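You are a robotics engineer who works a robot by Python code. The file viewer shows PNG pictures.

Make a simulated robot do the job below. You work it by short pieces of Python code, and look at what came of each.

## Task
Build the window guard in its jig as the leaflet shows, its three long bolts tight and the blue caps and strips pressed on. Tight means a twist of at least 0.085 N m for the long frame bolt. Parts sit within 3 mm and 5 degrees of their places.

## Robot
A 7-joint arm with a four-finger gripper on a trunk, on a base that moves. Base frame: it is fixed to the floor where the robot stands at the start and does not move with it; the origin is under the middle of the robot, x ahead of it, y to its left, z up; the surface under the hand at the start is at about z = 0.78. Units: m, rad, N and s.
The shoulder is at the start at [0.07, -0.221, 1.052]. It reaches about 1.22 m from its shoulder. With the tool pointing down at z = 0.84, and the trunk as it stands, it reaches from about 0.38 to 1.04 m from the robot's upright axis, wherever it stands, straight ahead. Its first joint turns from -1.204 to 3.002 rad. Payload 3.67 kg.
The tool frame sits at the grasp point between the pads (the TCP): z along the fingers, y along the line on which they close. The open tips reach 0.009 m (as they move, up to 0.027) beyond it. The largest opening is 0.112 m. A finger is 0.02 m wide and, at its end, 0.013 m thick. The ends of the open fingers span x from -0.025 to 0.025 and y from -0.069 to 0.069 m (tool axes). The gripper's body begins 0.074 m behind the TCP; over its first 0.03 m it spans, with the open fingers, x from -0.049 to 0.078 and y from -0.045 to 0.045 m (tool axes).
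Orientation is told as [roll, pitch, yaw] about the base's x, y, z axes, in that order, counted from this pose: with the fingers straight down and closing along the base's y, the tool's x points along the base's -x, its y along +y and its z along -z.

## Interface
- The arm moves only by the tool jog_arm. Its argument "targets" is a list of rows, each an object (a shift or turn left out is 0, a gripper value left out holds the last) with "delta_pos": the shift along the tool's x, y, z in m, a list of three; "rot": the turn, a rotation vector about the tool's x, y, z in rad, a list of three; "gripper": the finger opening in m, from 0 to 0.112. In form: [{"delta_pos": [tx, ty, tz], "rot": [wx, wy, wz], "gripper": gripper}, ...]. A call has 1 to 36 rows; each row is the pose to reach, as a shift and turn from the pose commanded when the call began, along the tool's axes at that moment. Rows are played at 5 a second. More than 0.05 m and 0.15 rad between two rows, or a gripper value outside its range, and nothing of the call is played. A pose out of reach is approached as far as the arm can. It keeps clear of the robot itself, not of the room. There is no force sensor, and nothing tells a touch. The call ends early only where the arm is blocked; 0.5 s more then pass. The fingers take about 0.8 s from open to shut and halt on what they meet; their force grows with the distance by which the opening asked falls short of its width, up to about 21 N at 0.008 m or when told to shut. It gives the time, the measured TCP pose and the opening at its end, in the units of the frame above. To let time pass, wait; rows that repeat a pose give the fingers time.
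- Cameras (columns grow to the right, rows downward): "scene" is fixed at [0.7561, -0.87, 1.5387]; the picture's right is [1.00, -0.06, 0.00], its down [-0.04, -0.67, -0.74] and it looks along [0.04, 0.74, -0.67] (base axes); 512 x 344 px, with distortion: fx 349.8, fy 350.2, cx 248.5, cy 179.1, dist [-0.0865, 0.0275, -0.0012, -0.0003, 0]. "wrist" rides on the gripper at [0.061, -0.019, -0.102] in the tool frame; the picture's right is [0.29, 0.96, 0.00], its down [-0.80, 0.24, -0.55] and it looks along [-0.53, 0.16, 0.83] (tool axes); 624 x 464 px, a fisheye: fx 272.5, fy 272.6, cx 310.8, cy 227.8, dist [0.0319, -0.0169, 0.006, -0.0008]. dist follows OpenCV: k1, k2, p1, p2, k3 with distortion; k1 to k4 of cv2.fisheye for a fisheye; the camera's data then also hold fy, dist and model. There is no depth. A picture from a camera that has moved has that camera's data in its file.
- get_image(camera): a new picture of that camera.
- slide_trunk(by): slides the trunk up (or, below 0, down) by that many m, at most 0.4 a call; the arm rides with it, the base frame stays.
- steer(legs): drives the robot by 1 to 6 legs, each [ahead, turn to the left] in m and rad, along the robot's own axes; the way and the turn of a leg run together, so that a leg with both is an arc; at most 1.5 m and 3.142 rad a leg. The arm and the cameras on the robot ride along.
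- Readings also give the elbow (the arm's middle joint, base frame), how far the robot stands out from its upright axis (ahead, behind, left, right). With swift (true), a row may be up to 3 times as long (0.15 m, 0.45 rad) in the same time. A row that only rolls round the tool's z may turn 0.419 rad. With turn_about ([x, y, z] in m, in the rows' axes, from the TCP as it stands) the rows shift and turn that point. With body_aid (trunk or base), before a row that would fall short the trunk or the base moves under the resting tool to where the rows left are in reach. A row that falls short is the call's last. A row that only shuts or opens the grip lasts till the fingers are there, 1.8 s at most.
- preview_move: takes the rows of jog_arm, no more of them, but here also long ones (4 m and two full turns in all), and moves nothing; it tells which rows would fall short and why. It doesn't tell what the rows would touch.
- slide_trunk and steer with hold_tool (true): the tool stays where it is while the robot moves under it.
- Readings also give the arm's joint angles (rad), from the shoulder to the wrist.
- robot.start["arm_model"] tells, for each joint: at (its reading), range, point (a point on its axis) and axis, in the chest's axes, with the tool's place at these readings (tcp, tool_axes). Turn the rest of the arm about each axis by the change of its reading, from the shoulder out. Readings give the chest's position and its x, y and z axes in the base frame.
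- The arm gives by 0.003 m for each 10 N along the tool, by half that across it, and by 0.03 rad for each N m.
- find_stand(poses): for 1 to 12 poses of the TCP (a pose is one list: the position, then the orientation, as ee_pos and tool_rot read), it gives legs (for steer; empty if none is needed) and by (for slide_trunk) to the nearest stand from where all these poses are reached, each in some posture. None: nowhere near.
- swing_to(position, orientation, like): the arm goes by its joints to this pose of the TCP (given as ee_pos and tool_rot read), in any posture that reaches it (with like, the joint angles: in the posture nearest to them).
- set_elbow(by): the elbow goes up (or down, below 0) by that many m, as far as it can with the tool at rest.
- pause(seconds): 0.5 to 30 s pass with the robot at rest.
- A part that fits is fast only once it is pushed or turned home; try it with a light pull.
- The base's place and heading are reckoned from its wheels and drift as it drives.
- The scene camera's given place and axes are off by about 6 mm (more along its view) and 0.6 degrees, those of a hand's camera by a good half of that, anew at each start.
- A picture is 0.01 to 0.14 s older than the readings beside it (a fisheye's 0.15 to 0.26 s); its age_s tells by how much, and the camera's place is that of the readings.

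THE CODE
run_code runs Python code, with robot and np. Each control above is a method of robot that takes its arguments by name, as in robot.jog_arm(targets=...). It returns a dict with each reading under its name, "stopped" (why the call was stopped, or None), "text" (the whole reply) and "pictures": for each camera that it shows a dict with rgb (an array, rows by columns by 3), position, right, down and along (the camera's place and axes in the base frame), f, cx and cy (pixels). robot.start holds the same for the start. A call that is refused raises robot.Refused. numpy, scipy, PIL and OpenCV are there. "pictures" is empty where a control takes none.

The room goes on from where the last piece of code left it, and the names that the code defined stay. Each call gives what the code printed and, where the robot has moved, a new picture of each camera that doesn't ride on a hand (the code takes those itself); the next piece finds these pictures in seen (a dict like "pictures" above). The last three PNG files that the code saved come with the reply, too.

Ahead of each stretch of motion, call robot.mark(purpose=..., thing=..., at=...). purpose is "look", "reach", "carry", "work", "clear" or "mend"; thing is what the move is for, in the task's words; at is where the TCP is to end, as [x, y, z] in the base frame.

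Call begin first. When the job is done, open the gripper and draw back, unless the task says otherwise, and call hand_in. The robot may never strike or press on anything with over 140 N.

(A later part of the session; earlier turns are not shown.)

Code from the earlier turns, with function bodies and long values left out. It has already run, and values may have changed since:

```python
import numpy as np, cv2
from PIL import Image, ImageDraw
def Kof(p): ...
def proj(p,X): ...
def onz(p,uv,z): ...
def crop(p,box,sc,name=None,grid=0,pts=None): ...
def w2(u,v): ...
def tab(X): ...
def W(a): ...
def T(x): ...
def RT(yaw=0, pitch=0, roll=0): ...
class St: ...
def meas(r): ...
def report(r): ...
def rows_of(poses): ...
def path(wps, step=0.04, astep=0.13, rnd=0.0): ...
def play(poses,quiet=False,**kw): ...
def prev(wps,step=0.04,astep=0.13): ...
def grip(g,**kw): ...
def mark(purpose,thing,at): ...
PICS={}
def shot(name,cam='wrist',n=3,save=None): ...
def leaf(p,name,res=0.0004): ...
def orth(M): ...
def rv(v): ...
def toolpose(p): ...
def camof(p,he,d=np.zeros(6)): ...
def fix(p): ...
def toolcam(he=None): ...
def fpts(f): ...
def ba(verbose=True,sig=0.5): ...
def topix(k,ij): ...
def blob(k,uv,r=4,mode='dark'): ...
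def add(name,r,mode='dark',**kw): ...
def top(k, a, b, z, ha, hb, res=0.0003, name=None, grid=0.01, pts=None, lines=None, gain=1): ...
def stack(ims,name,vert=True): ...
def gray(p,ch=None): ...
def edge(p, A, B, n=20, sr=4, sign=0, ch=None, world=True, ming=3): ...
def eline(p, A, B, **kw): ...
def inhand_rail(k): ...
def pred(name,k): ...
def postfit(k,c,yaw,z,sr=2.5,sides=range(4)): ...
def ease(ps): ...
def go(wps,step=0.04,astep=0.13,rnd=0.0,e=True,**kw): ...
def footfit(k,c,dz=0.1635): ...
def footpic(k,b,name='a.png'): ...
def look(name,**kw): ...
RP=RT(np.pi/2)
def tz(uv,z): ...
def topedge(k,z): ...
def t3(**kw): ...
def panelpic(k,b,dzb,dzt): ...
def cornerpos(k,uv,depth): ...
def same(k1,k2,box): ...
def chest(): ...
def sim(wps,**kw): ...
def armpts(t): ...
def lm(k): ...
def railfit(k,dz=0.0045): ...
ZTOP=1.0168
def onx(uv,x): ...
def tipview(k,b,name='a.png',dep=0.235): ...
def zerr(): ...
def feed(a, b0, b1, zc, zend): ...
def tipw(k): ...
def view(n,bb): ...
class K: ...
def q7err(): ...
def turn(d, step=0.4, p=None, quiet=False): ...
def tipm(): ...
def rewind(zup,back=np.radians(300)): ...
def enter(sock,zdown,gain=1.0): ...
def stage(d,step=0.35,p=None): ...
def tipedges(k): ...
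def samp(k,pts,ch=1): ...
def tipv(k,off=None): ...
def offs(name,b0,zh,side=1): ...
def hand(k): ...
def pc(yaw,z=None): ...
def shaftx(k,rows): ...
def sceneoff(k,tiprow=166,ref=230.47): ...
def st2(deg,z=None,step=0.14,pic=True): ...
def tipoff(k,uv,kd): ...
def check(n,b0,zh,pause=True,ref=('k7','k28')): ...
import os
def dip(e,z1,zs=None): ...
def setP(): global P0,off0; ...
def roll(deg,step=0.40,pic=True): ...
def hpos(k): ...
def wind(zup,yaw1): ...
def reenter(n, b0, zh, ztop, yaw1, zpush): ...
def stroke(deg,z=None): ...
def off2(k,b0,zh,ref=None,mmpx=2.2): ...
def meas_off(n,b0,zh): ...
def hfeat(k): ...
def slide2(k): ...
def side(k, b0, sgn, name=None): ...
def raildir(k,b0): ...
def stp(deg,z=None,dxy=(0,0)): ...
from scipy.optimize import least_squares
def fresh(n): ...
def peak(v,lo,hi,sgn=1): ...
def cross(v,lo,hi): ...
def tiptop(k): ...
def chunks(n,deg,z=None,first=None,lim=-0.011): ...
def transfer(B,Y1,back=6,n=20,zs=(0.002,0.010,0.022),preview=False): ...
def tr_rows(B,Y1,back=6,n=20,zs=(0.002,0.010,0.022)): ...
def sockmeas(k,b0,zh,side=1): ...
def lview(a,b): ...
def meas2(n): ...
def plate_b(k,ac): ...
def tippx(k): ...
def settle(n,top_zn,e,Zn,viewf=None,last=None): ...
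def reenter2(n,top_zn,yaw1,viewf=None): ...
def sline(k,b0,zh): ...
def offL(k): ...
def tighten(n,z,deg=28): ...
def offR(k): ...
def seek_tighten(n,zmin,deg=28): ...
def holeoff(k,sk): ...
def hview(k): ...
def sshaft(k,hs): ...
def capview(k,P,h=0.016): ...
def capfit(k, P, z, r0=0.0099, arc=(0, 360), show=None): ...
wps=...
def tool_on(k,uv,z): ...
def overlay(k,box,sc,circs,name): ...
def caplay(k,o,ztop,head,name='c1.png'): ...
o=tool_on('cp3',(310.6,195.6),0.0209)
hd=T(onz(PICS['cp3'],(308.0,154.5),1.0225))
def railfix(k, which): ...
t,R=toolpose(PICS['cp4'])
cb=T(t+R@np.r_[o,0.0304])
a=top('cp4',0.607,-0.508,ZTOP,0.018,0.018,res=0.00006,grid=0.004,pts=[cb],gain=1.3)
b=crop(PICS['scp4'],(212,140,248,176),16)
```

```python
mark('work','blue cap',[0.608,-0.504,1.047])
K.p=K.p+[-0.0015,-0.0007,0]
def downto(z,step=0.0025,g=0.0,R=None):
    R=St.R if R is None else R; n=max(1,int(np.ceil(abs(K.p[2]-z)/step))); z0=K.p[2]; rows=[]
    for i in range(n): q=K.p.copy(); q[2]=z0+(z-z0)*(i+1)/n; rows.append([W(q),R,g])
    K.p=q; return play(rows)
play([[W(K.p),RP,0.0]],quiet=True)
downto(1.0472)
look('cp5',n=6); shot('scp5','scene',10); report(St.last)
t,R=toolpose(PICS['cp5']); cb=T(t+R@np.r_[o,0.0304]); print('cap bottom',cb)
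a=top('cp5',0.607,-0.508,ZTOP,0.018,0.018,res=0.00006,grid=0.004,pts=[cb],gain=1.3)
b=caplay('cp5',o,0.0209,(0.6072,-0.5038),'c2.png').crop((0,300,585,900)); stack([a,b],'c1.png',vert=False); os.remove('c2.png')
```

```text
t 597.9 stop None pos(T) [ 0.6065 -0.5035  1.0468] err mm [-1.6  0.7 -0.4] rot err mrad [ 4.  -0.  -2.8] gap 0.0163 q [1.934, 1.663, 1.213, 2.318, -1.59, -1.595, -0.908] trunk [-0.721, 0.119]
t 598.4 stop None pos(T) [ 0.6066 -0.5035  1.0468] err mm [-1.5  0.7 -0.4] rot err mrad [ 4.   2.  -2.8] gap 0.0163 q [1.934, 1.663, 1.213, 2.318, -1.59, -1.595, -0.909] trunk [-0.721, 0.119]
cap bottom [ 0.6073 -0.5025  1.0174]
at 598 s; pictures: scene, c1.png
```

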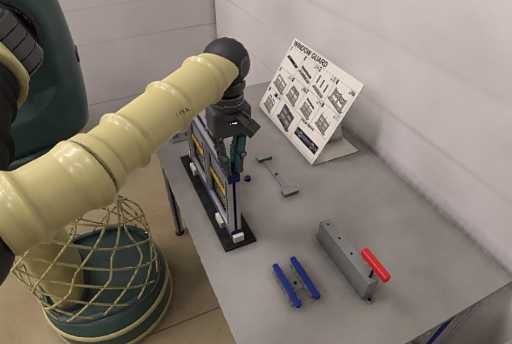

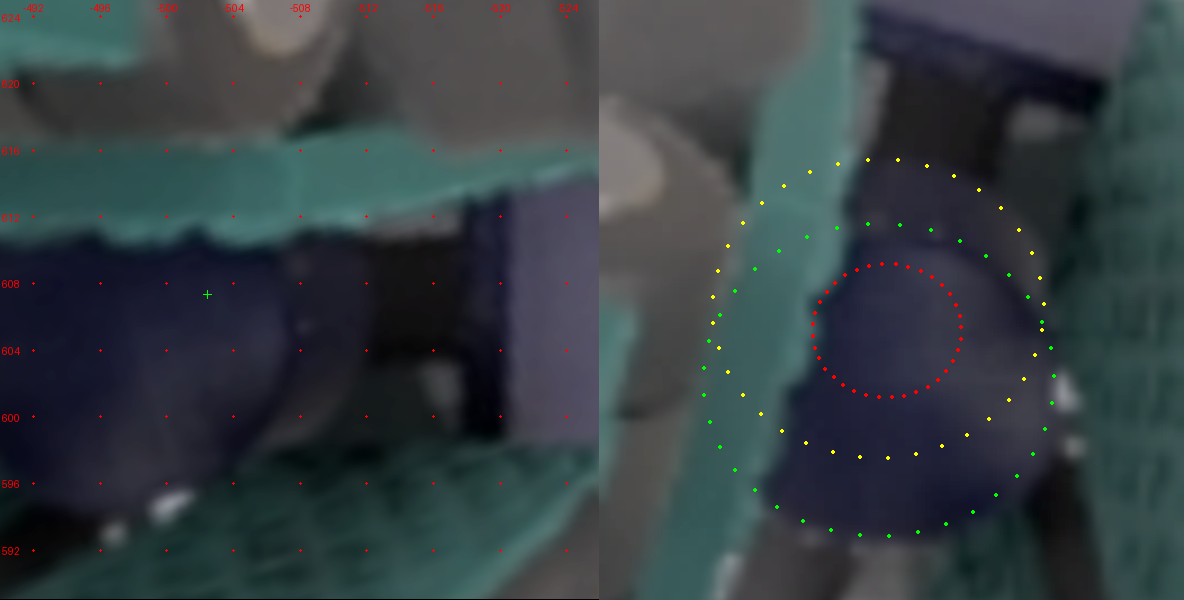

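```python
downto(1.0405,step=0.002)
look('cp6',n=6); report(St.last)
t,R=toolpose(PICS['cp6']); cb=T(t+R@np.r_[o,0.0304]); print('cap bottom',cb)
a=top('cp6',0.607,-0.508,ZTOP,0.018,0.018,res=0.00006,grid=0.004,pts=[cb],gain=1.5)
b=caplay('cp6',o,0.0209,(0.6072,-0.5038),'c2.png').crop((0,300,585,900)); stack([a,b],'c1.png',vert=False); os.remove('c2.png')
```

```text
t 599.4 stop None pos(T) [ 0.606  -0.5033  1.0452] err mm [-2.1  0.9  4.7] rot err mrad [-0.  -4.  -3.8] gap 0.0163 q [1.932, 1.663, 1.21, 2.32, -1.597, -1.59, -0.908] trunk [-0.721, 0.119]
t 599.9 stop None pos(T) [ 0.6061 -0.5034  1.0451] err mm [-2.   0.8  4.6] rot err mrad [-0.  -4.  -3.8] gap 0.0163 q [1.932, 1.663, 1.21, 2.32, -1.597, -1.59, -0.906] trunk [-0.721, 0.119]
cap bottom [ 0.6062 -0.5025  1.0156]
at 600 s; pictures: scene, c1.png
```

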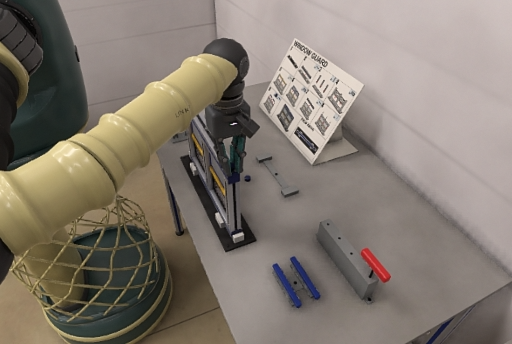

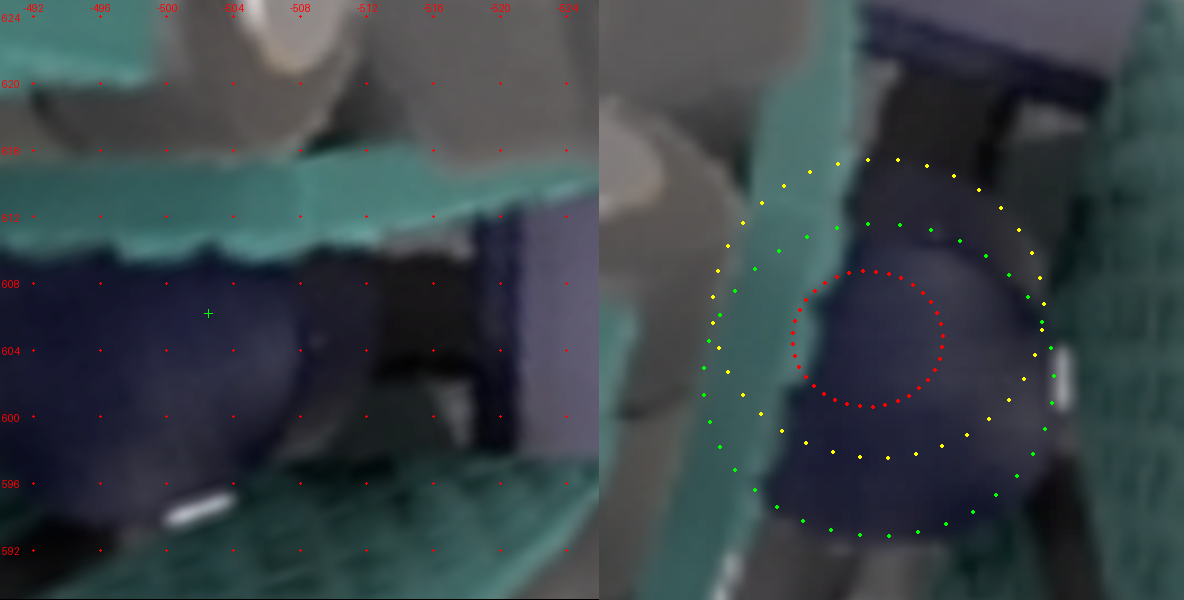

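```python
downto(1.0372,step=0.002)
def pull(zn,g,dz=0.0045,R=None):
    R=St.R if R is None else R; p=K.p.copy(); p[2]=zn
    r=play([[W(p),R,0.0],[W(p),R,g]],quiet=True); print('light grip gap',r['finger_gap'],'z',meas(r)[0][2])
    rows=[[W(p+[0,0,d]),R,g] for d in (dz/3,2*dz/3,dz)]
    r=play(rows); K.p=p+[0,0,dz]
pull(1.0445,0.0156,0.0055)
look('cp7',n=6); report(St.last)
t,R=toolpose(PICS['cp7']); cb=T(t+R@np.r_[o,0.0304]); print('cap bottom if it came along',cb)
a=caplay('cp6',o,0.0209,(0.6072,-0.5038),'c2.png').crop((0,300,585,900))
b=caplay('cp7',o,0.0209,(0.6072,-0.5038),'c2.png').crop((0,300,585,900)); stack([a,b],'c1.png',vert=False); os.remove('c2.png')
```

```text
t 600.5 stop None pos(T) [ 0.6062 -0.5033  1.045 ] err mm [-1.9  0.9  7.8] rot err mrad [-4.  -5.  -3.8] gap 0.0163 q [1.932, 1.662, 1.208, 2.32, -1.6, -1.59, -0.904] trunk [-0.721, 0.119]
light grip gap 0.0173 z 1.0456
t 602.6 stop None pos(T) [ 0.606  -0.5037  1.0519] err mm [-2.1  0.5  1.9] rot err mrad [2.  2.  4.2] gap 0.0166 q [1.941, 1.662, 1.215, 2.316, -1.585, -1.602, -0.913] trunk [-0.721, 0.119]
t 603.1 stop None pos(T) [ 0.6063 -0.5035  1.0517] err mm [-1.8  0.7  1.7] rot err mrad [2.  2.  4.2] gap 0.0166 q [1.941, 1.66, 1.213, 2.316, -1.585, -1.602, -0.911] trunk [-0.721, 0.119]
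cap bottom if it came along [ 0.6067 -0.5033  1.021 ]
at 603 s; pictures: scene, c1.png
```

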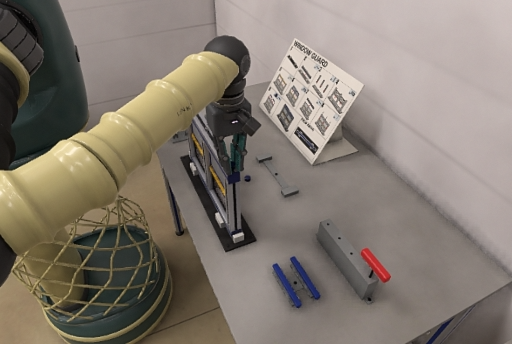

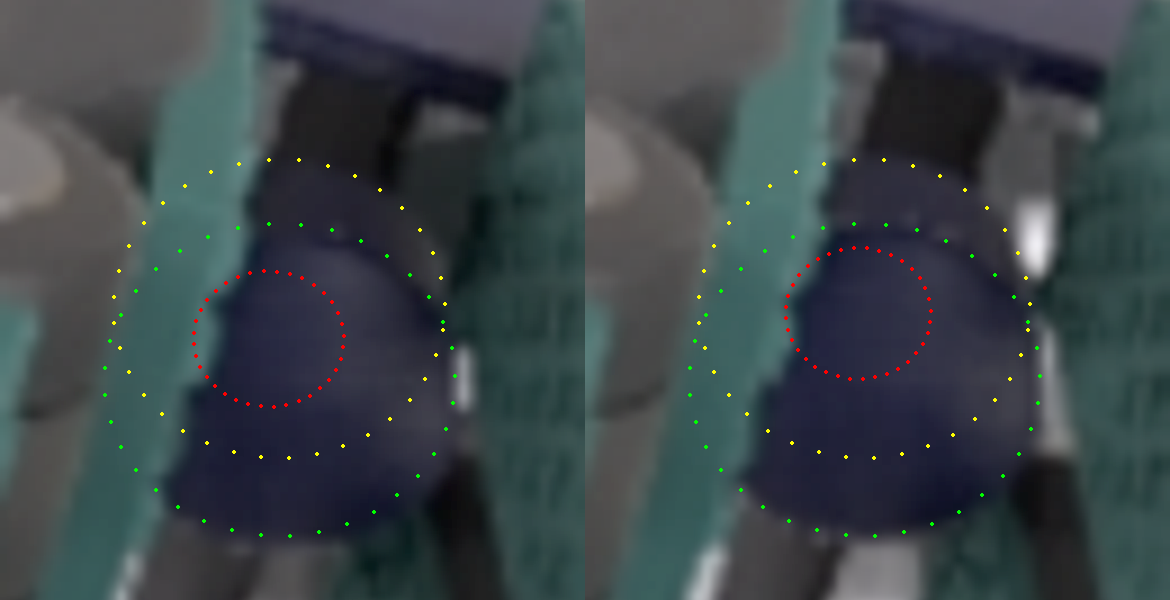

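```python
shot('cp7',n=12); shot('scp7','scene',16)
for k in ('cp3','cp4','cp5','cp6','cp7'):
    im=PICS[k]['rgb'].astype(float); t,R=toolpose(PICS[k])
    print(k,'z %.4f'%t[2],'G',im[205:219,309:313,1].mean(1).round().astype(int),'B-R',(im[166:184,311:316,2]-im[166:184,311:316,0]).mean(1).round().astype(int))
    print('     lum',im[152:186,312:317].mean((1,2)).round().astype(int))
stack([crop(PICS[k],(212,140,248,176),14) for k in ('scp4','scp5','scp7')],'c1.png',vert=False)
```

```text
cp3 z 1.1067 G [ 18  19  19  19  18  18  17  20  46  95 142 148 147 147] B-R [ 0  0  0  0  0  2  5  6  7  7  7  6  8 10 13 15 16 16]
     lum [227 233 230 225 224 232 247 253 253 252 253 254 254 254 255 254 255 255 253 160  71  46  47  46  45  46  46  41  32  36  38  38  38  37]
cp4 z 1.0563 G [ 17  18  18  18  18  18  17  20  43  90 144 161 168 174] B-R [ 1  1  1  2  4  7 10 11 10 10 10  9 10 13 15 16 17 17]
     lum [28 38 50 55 52 48 39 34 33 32 30 29 29 24 19 18 17 16 18 27 31 31 31 30 30 32 32 29 26 33 36 36 35 34]
cp5 z 1.0478 G [16 16 16 16 16 17 16 20 32 48 50 51 54 58] B-R [ 0  0  1  1  3  5  7  9  9  9  9  9 11 13 15 15 16 16]
     lum [58 57 51 39 28 30 28 22 22 21 19 17 16 16 16 15 15 16 17 22 25 26 26 26 25 24 25 25 25 31 34 34 34 33]
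cp6 z 1.0460 G [15 16 17 16 16 16 18 20 27 39 46 48 49 50] B-R [ 0  0  1  1  2  4  6  7  7  7  8  8  9 12 14 15 15 16]
     lum [56 55 48 35 27 30 28 23 27 28 24 18 16 16 16 16 16 16 16 19 22 23 23 22 22 22 22 23 24 32 34 35 35 34]
cp7 z 1.0514 G [17 17 17 17 17 18 18 24 47 75 84 88 92 98] B-R [ 0  0  1  2  5  7  9 10  9 10 10 11 13 15 17 16 16 16]
     lum [58 43 30 25 26 27 32 31 28 23 18 16 16 14 14 14 14 15 18 25 28 29 28 28 28 30 26 22 26 29 30 31 31 31]
at 603 s; pictures: c1.png
```

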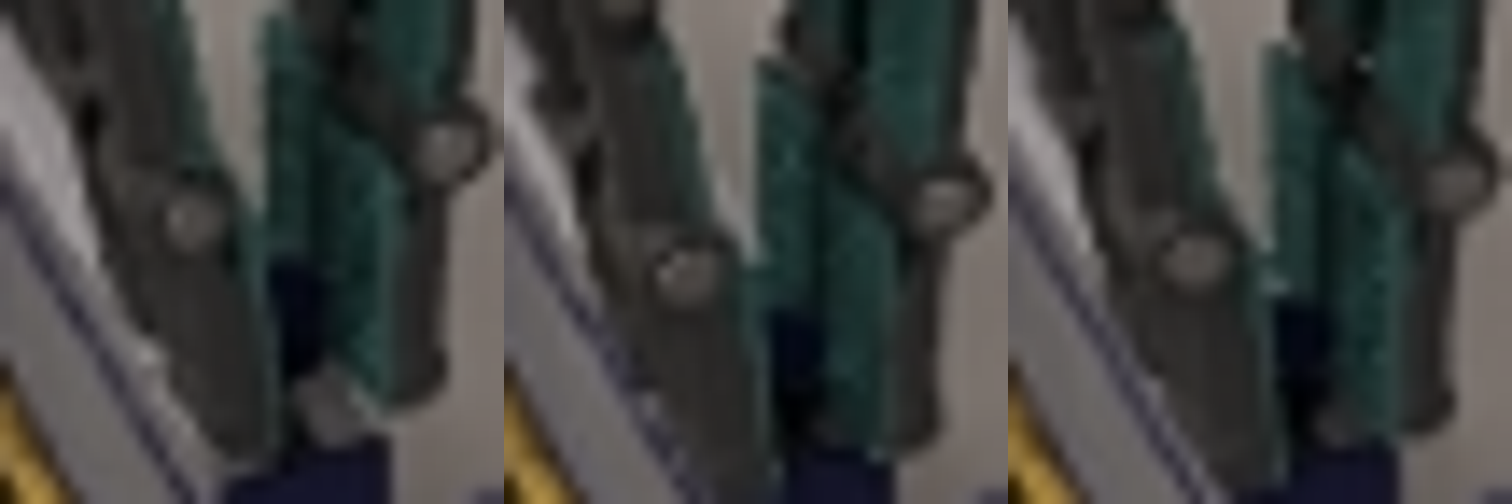

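```python
mark('mend','blue cap',[0.608,-0.504,1.062])
p=K.p.copy()
play([[W(p),RP,0.0],[W(p+[0,0,0.007]),RP,0.0],[W(p+[0,0,0.014]),RP,0.0]],quiet=True); K.p=p+[0,0,0.014]
look('cp8',n=8); report(St.last)
t,R=toolpose(PICS['cp8']); cb=T(t+R@np.r_[o,0.0304]); print('cap bottom',cb)
a=top('cp8',0.607,-0.508,ZTOP,0.018,0.018,res=0.00006,grid=0.004,pts=[cb],gain=1.5)
b=caplay('cp8',o,0.0209,(0.6072,-0.5038),'c2.png').crop((0,300,585,900)); stack([a,b],'c1.png',vert=False); os.remove('c2.png')
```

```text
t 604.7 stop None pos(T) [ 0.606  -0.5036  1.064 ] err mm [-2.1  0.6  0. ] rot err mrad [2.  2.  4.2] gap 0.0166 q [1.958, 1.662, 1.23, 2.318, -1.562, -1.628, -0.911] trunk [-0.721, 0.119]
cap bottom [ 0.6063 -0.5033  1.0339]
at 605 s; pictures: scene, c1.png
```

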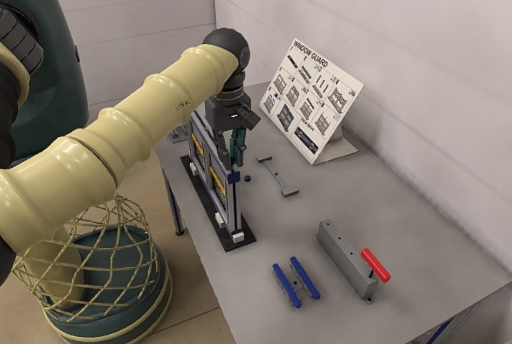

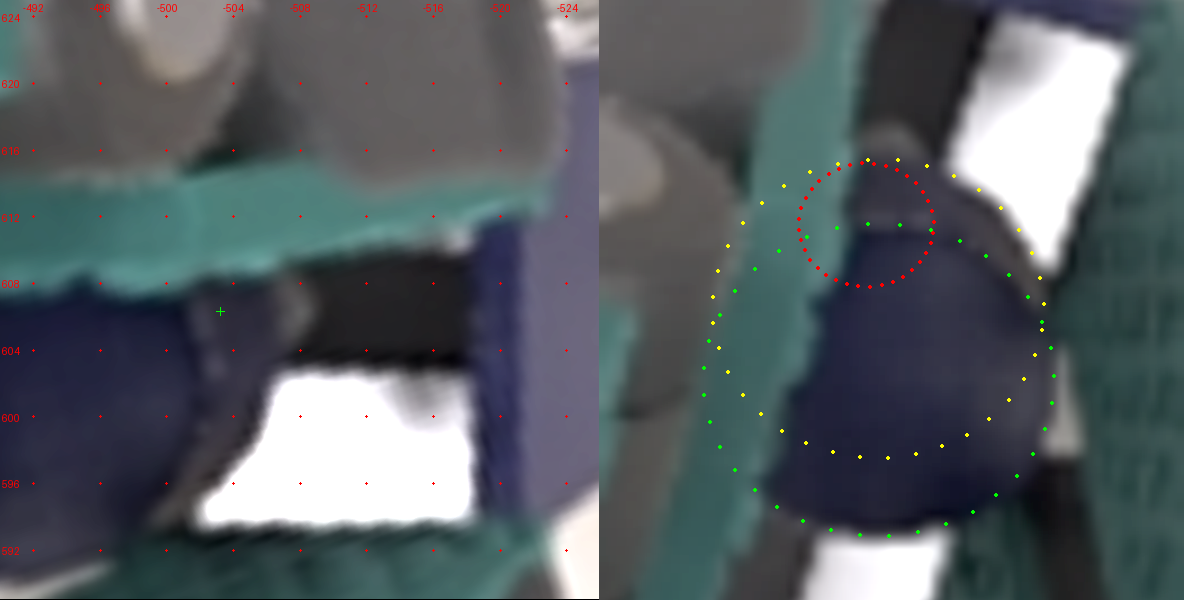

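```python
mark('work','blue cap',[0.608,-0.504,1.046])
zs=[1.059,1.055,1.051,1.048,1.045,1.042,1.039,1.036,1.0342,1.0342]
play([[W([K.p[0],K.p[1],z]),RP,0.0] for z in zs]); K.p[2]=zs[-1]
look('cp9',n=8); report(St.last)
t,R=toolpose(PICS['cp9']); cb=T(t+R@np.r_[o,0.0304]); print('cap bottom',cb)
a=top('cp9',0.607,-0.508,ZTOP,0.018,0.018,res=0.00006,grid=0.004,pts=[cb],gain=1.8)
b=caplay('cp9',o,0.0209,(0.6072,-0.5038),'c2.png').crop((0,300,585,900)); stack([a,b],'c1.png',vert=False); os.remove('c2.png')
def capedge(k):
    v=PICS[k]['rgb'][200:226,309:313,1].astype(float).mean(1); lo=v[:6].mean(); i=np.where(v>lo+10)[0][0]; hi=v[i:i+4].max(); th=(lo+hi)/2; i=np.where(v>th)[0][0]
    return round(200+i-(v[i]-th)/(v[i]-v[i-1]),2)
print([(k,capedge(k)) for k in ('cp3','cp5','cp6','cp7','cp8','cp9')])
```

```text
t 606.8 stop None pos(T) [ 0.607  -0.5021  1.0442] err mm [-1.1  2.1 10. ] rot err mrad [-2.  -2.   0.2] gap 0.0156 q [1.937, 1.662, 1.201, 2.316, -1.599, -1.59, -0.911] trunk [-0.721, 0.119]
t 607.3 stop None pos(T) [ 0.607  -0.5021  1.0442] err mm [-1.1  2.1 10. ] rot err mrad [ 0.  -2.   0.2] gap 0.0156 q [1.939, 1.662, 1.201, 2.316, -1.599, -1.59, -0.911] trunk [-0.721, 0.119]
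cap bottom [ 0.6075 -0.5025  1.0144]
[('cp3', np.float64(213.75)), ('cp5', np.float64(213.04)), ('cp6', np.float64(213.37)), ('cp7', np.float64(213.19)), ('cp8', np.float64(213.04)), ('cp9', np.float64(214.33))]
at 607 s; pictures: scene, c1.png
```

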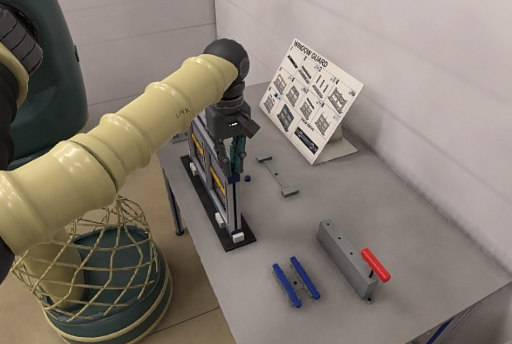

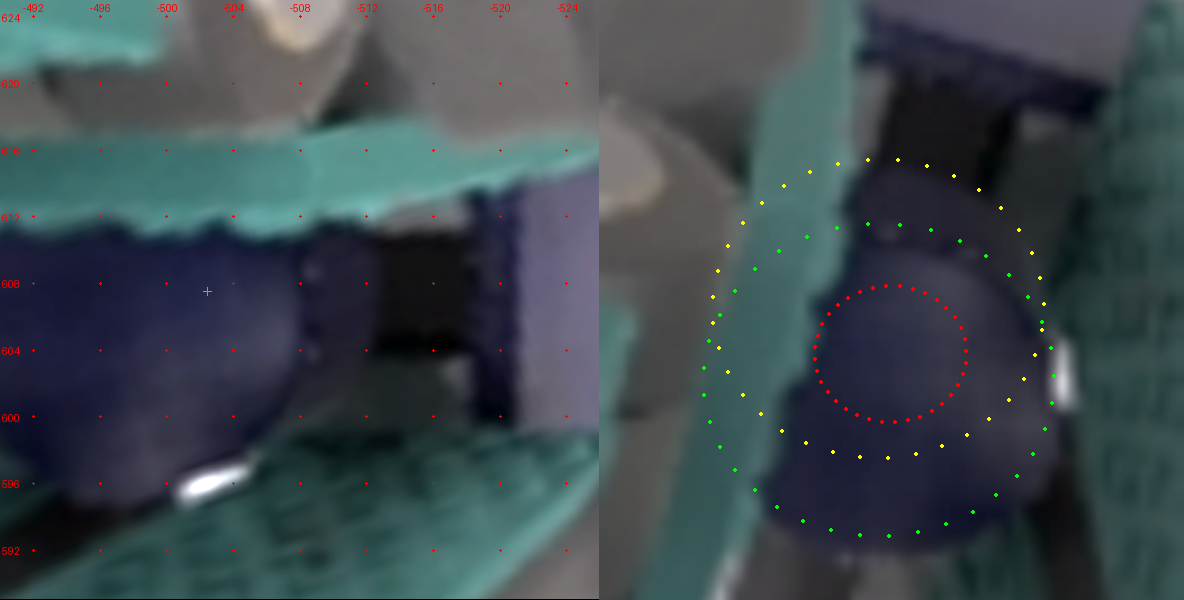

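```python
def pull(zn,dz=0.0045,extra=0.0,R=None):
    R=St.R if R is None else R; p=K.p.copy(); p[2]=zn
    r=play([[W((K.p+p)/2),R,0.0],[W(p),R,0.0]],quiet=True); g=r['finger_gap']+extra; print('full grip gap',r['finger_gap'],'z',meas(r)[0][2])
    r=play([[W(p),R,g]],quiet=True); print('asked',round(g,4),'light grip gap',r['finger_gap'],'z',meas(r)[0][2])
    rows=[[W(p+[0,0,d]),R,g] for d in (dz/3,2*dz/3,dz)]
    r=play(rows); K.p=p+[0,0,dz]
pull(1.0440,0.0055)
look('cp10',n=8); report(St.last); print(capedge('cp10'))
a=caplay('cp9',o,0.0209,(0.6072,-0.5038),'c2.png').crop((0,300,585,900))
b=caplay('cp10',o,0.0209,(0.6072,-0.5038),'c2.png').crop((0,300,585,900)); stack([a,b],'c1.png',vert=False); os.remove('c2.png')
```

```text
full grip gap 0.0156 z 1.0443
asked 0.0156 light grip gap 0.0163 z 1.0442
t 609.7 stop None pos(T) [ 0.606  -0.5023  1.0499] err mm [-2.1  1.9  0.4] rot err mrad [2.  0.  2.2] gap 0.0163 q [1.948, 1.663, 1.206, 2.321, -1.588, -1.602, -0.909] trunk [-0.721, 0.119]
t 610.2 stop None pos(T) [ 0.6059 -0.5023  1.0499] err mm [-2.2  1.9  0.4] rot err mrad [0.  0.  2.2] gap 0.0163 q [1.948, 1.663, 1.206, 2.321, -1.588, -1.602, -0.909] trunk [-0.721, 0.119]
215.49
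at 610 s; pictures: scene, c1.png
```

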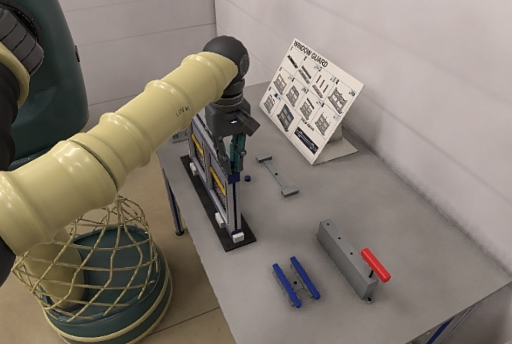

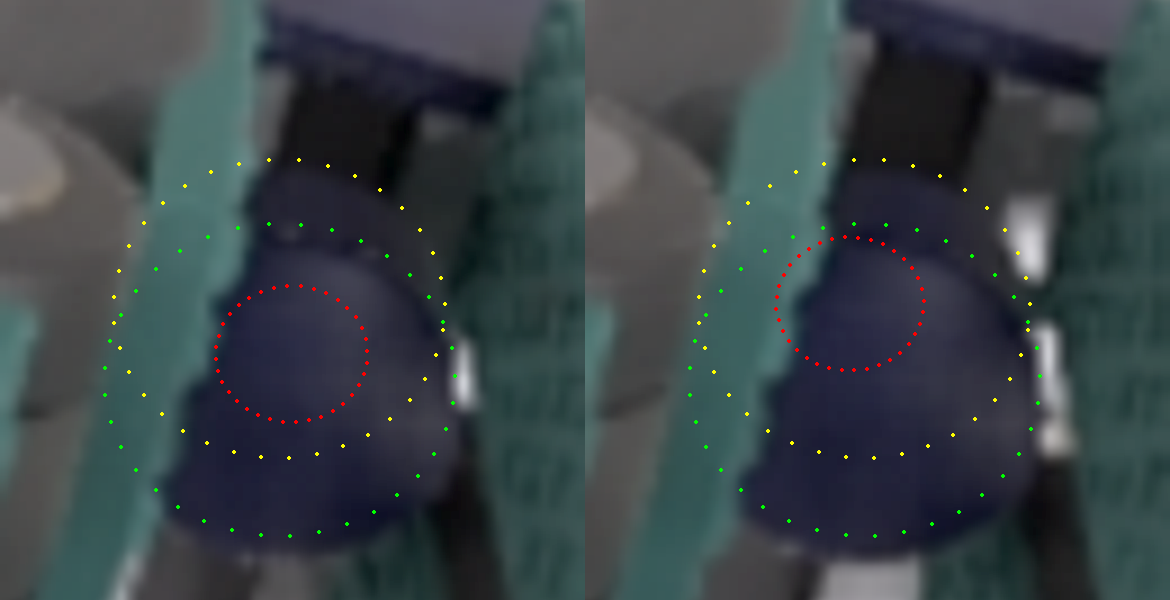

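```python
for k in ('lA','lB'):
    p=PICS[k]; print(k,T(np.array(p['position'])))
crop(PICS['lA'],(0,0,624,464),2.2,'c1.png'); crop(PICS['lB'],(0,0,624,464),2.2,'c2.png')
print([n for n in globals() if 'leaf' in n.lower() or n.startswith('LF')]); print([f for f in os.listdir('.') if f.endswith('png')][:80])
```

```text
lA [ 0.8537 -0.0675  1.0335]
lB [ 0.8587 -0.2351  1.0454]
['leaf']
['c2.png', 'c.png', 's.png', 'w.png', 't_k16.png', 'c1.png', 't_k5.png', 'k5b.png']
at 610 s; pictures: c1.png, c2.png
```

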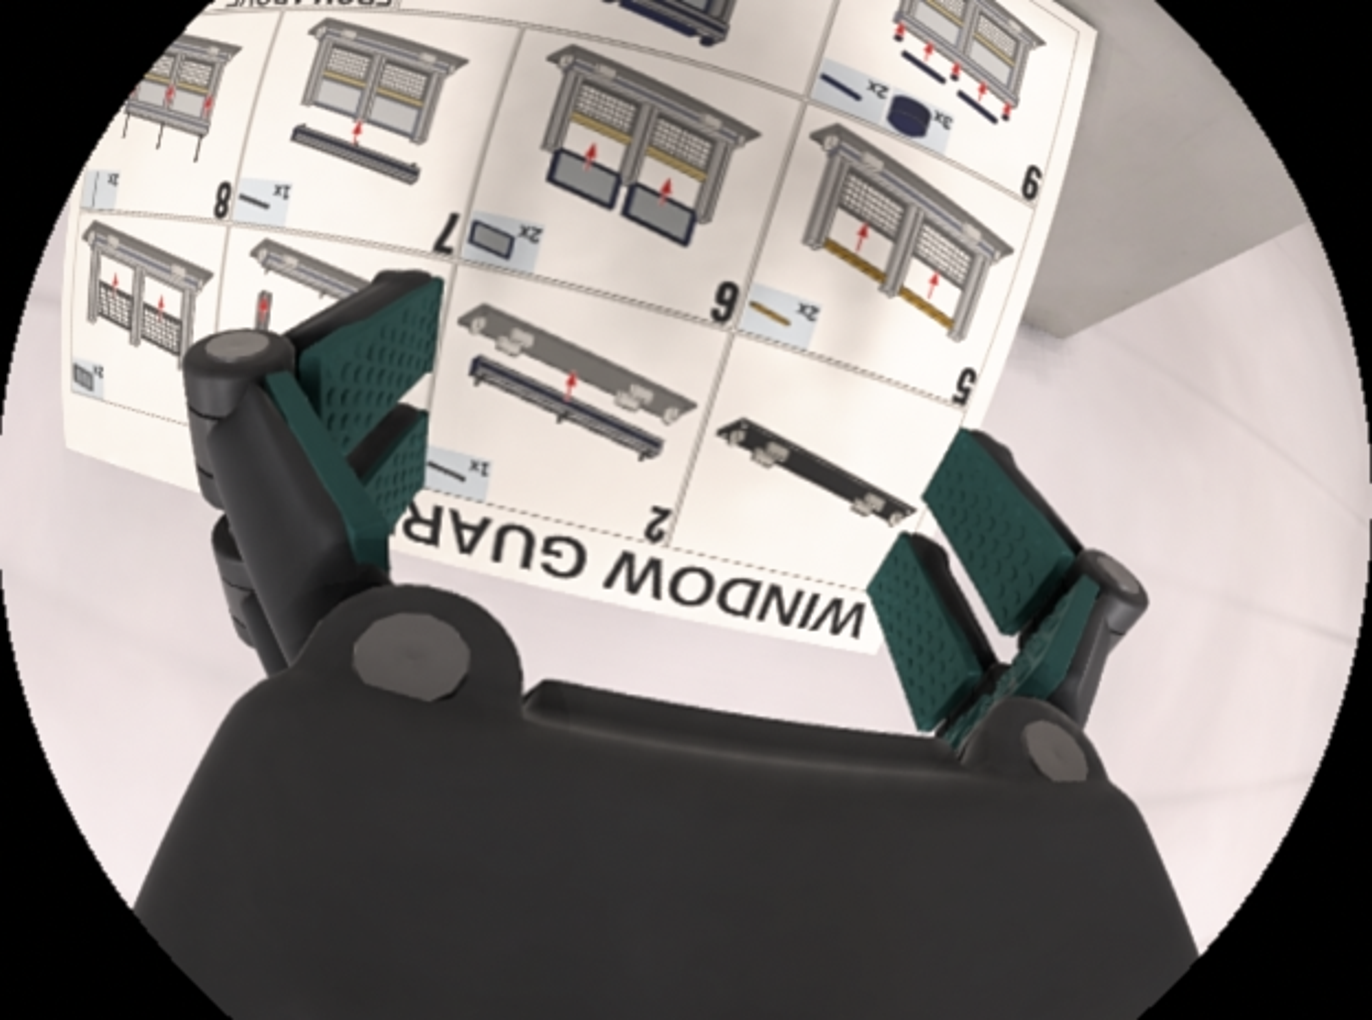

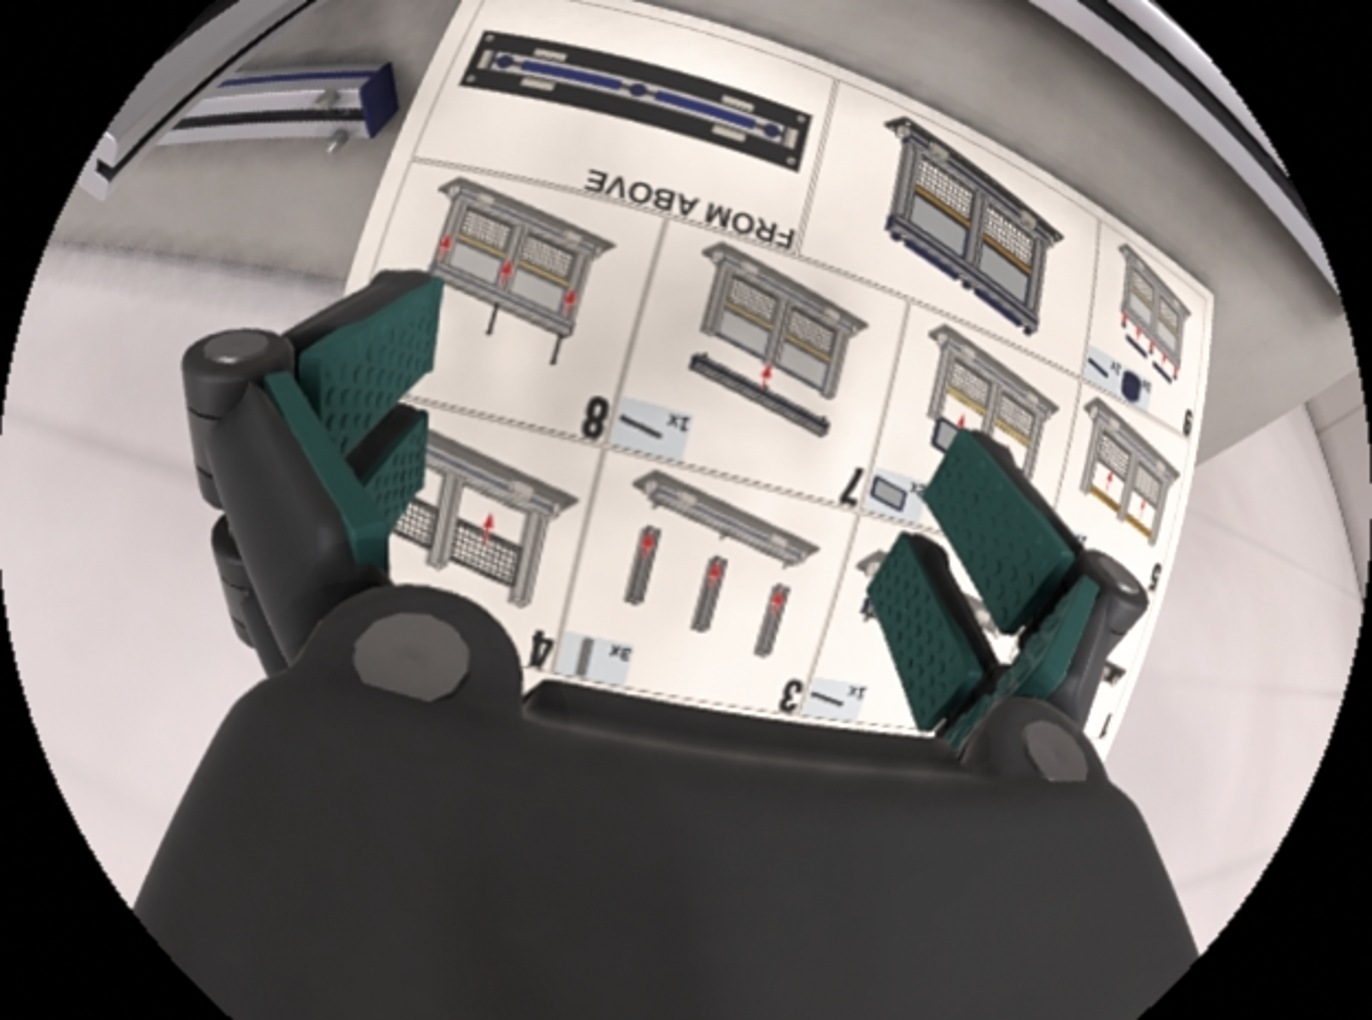

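```python
import inspect
shot('cq0',n=5); shot('scq0','scene',n=8)
Image.fromarray(np.clip(PICS['cq0']['rgb'],0,255).astype(np.uint8)).resize((1248,928),Image.LANCZOS).save('a.png')
uv=proj(PICS['scq0'],np.array([W([0.607,-0.5036,1.02])]))[0]; print(uv)
crop(PICS['scq0'],(int(uv[0])-50,int(uv[1])-45,int(uv[0])+50,int(uv[1])+30),10,'b.png')
Image.fromarray(np.clip(PICS['scq0']['rgb'],0,255).astype(np.uint8)).resize((1280,860),Image.LANCZOS).save('c.png')
print(St.last['text'])
```

```text
[230.426  166.9569]
clock: 610.2
ee_pos: [0.745, -0.2537, 1.0499]
tool_rot: [0.0, 0.0, 1.937]
finger_gap: 0.0163
joint angles: [1.948, 1.663, 1.206, 2.321, -1.588, -1.602, -0.909]
elbow: [0.4646, -0.644, 1.2551]
trunk travel left (down, up): [-0.721, 0.119]
robot x, y, heading: [0.1429, 0.0207, 0.364]
stands out: [0.517, 0.28, 0.3, 0.827]
chest position: [0.145, 0.025, 1.2731]
chest axes: [[0.9344, 0.3563, -0.0002], [-0.3563, 0.9344, 0.0008], [0.0004, -0.0006, 1.0]]
at 610 s; pictures: a.png, b.png, c.png
```

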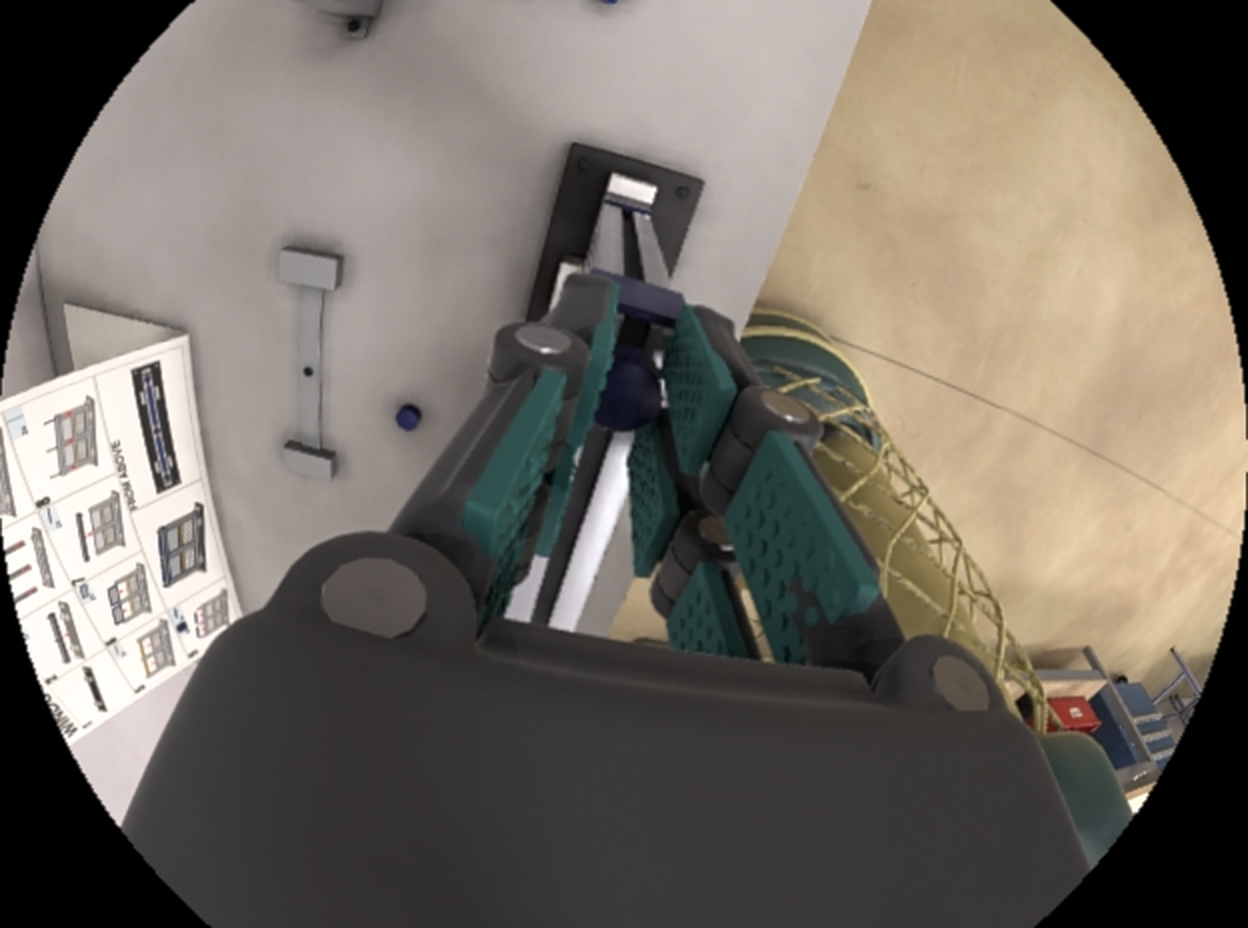

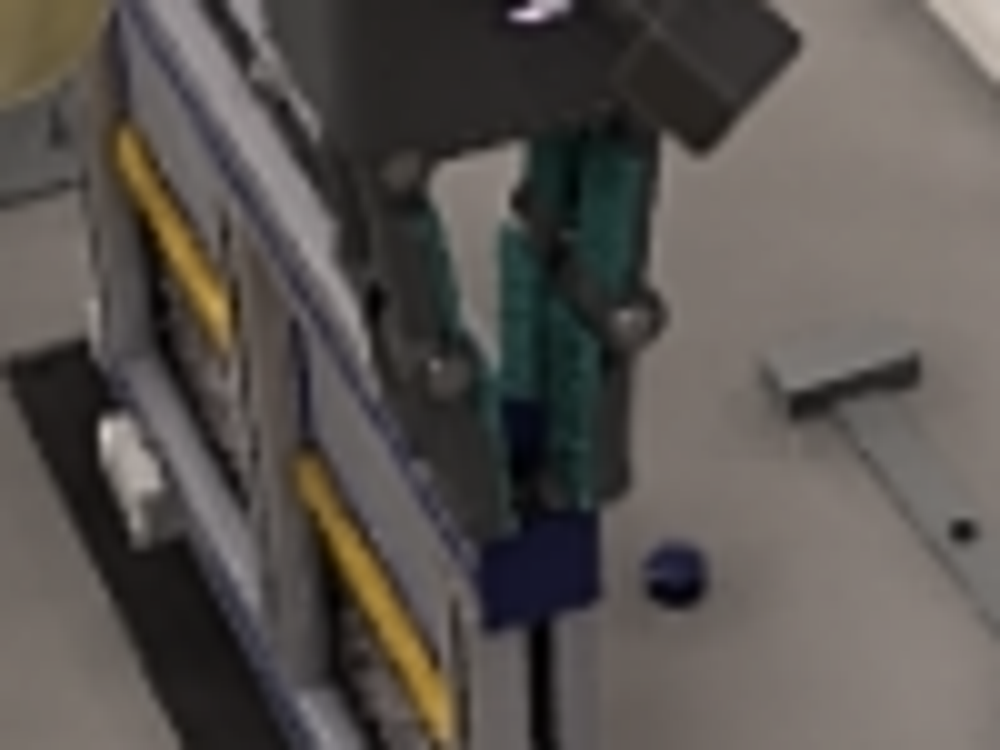

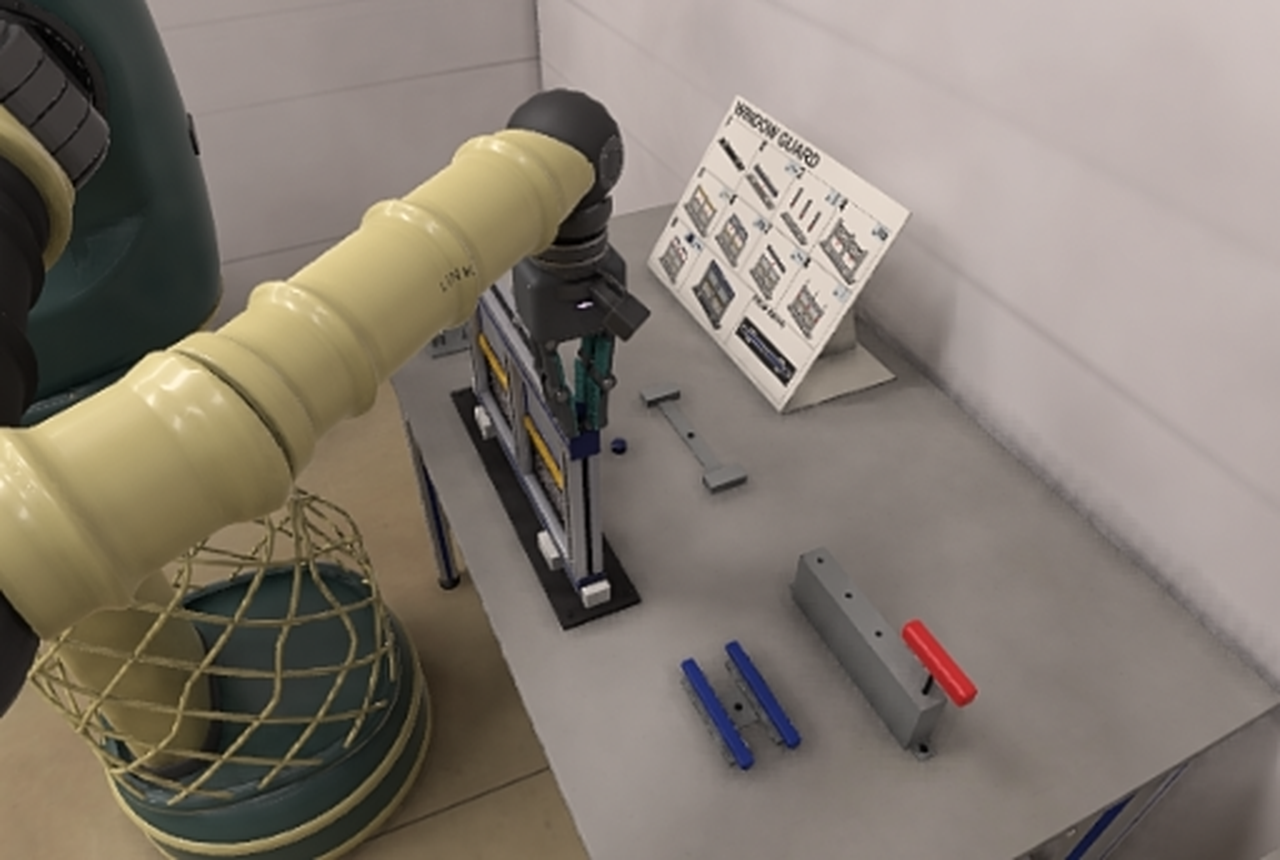

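```python
from scipy.spatial.transform import Rotation as Rot
for k in ['cp1','cp2','cp3','cp4','cp5','cp6','cp7','cp8','cp9','cp10','cq0']:
    t,R=toolpose(PICS[k]); 
    print(k,np.round(T(t),4),np.round(Rot.from_matrix(RP.T@R).as_rotvec()*1000,1))
ims=[crop(PICS[k],(265,125,365,235),5) for k in ['cp4','cp5','cp6']]
ims2=[crop(PICS[k],(265,125,365,235),5) for k in ['cp7','cp8','cp9']]
stack([stack(ims,None,False),stack(ims2,None,False)],'a.png',True)
ims=[crop(PICS[k],(205,140,260,195),9) for k in ['skh9','scp4','scp5']]
ims2=[crop(PICS[k],(205,140,260,195),9) for k in ['scp3','scp7','scq0']]
stack([stack(ims,None,False),stack(ims2,None,False)],'b.png',True)
```

```text
cp1 [ 0.7938 -0.5176  0.8748] [-1.2 -2.2  2.2]
cp2 [ 0.7928 -0.522   0.8087] [ 2.3 -1.7  2.8]
cp3 [ 0.6058 -0.5049  1.1067] [-1.3 -1.4  3.2]
cp4 [ 0.6094 -0.5036  1.0563] [-1.4 -1.8  2.4]
cp5 [ 0.6073 -0.5031  1.0478] [-1.  -3.7  2.5]
cp6 [ 0.6061 -0.5031  1.046 ] [ 4.  -0.5  4.1]
cp7 [ 0.6067 -0.5039  1.0514] [-1.2 -1.1 -3. ]
cp8 [ 0.6064 -0.5039  1.0643] [-2.4 -1.7 -3.5]
cp9 [ 0.6074 -0.503   1.0448] [ 2.6  1.  -1.9]
cp10 [ 0.6058 -0.5027  1.0499] [ 0.  -0.6 -1.8]
cq0 [ 0.6058 -0.5027  1.0499] [ 0.  -0.6 -1.8]
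Traceback (most recent call last):
  File "code218", line 7, in <module>
    stack([stack(ims,None,False),stack(ims2,None,False)],'a.png',True)
           ~~~~~^^^^^^^^^^^^^^^^
  File "code13", line 25, in stack
    o.save(name)
    ~~~~~~^^^^^^
ValueError: unknown file extension:
at 610 s; pictures: none, as the robot has not moved
```

```python
def grid2(ims,nc,name):
    w=max(i.size[0] for i in ims); h=max(i.size[1] for i in ims); nr=(len(ims)+nc-1)//nc
    o=Image.new('RGB',(w*nc,h*nr))
    for i,m in enumerate(ims): o.paste(m,((i%nc)*w,(i//nc)*h))
    o.save(name)
grid2([crop(PICS[k],(265,125,365,235),5) for k in ['cp4','cp5','cp6','cp7','cp8','cp9']],3,'a.png')
grid2([crop(PICS[k],(205,140,260,195),9) for k in ['skh9','scp4','scp5','scp3','scp7','scq0']],3,'b.png')
```

```text
at 610 s; pictures: a.png, b.png
```

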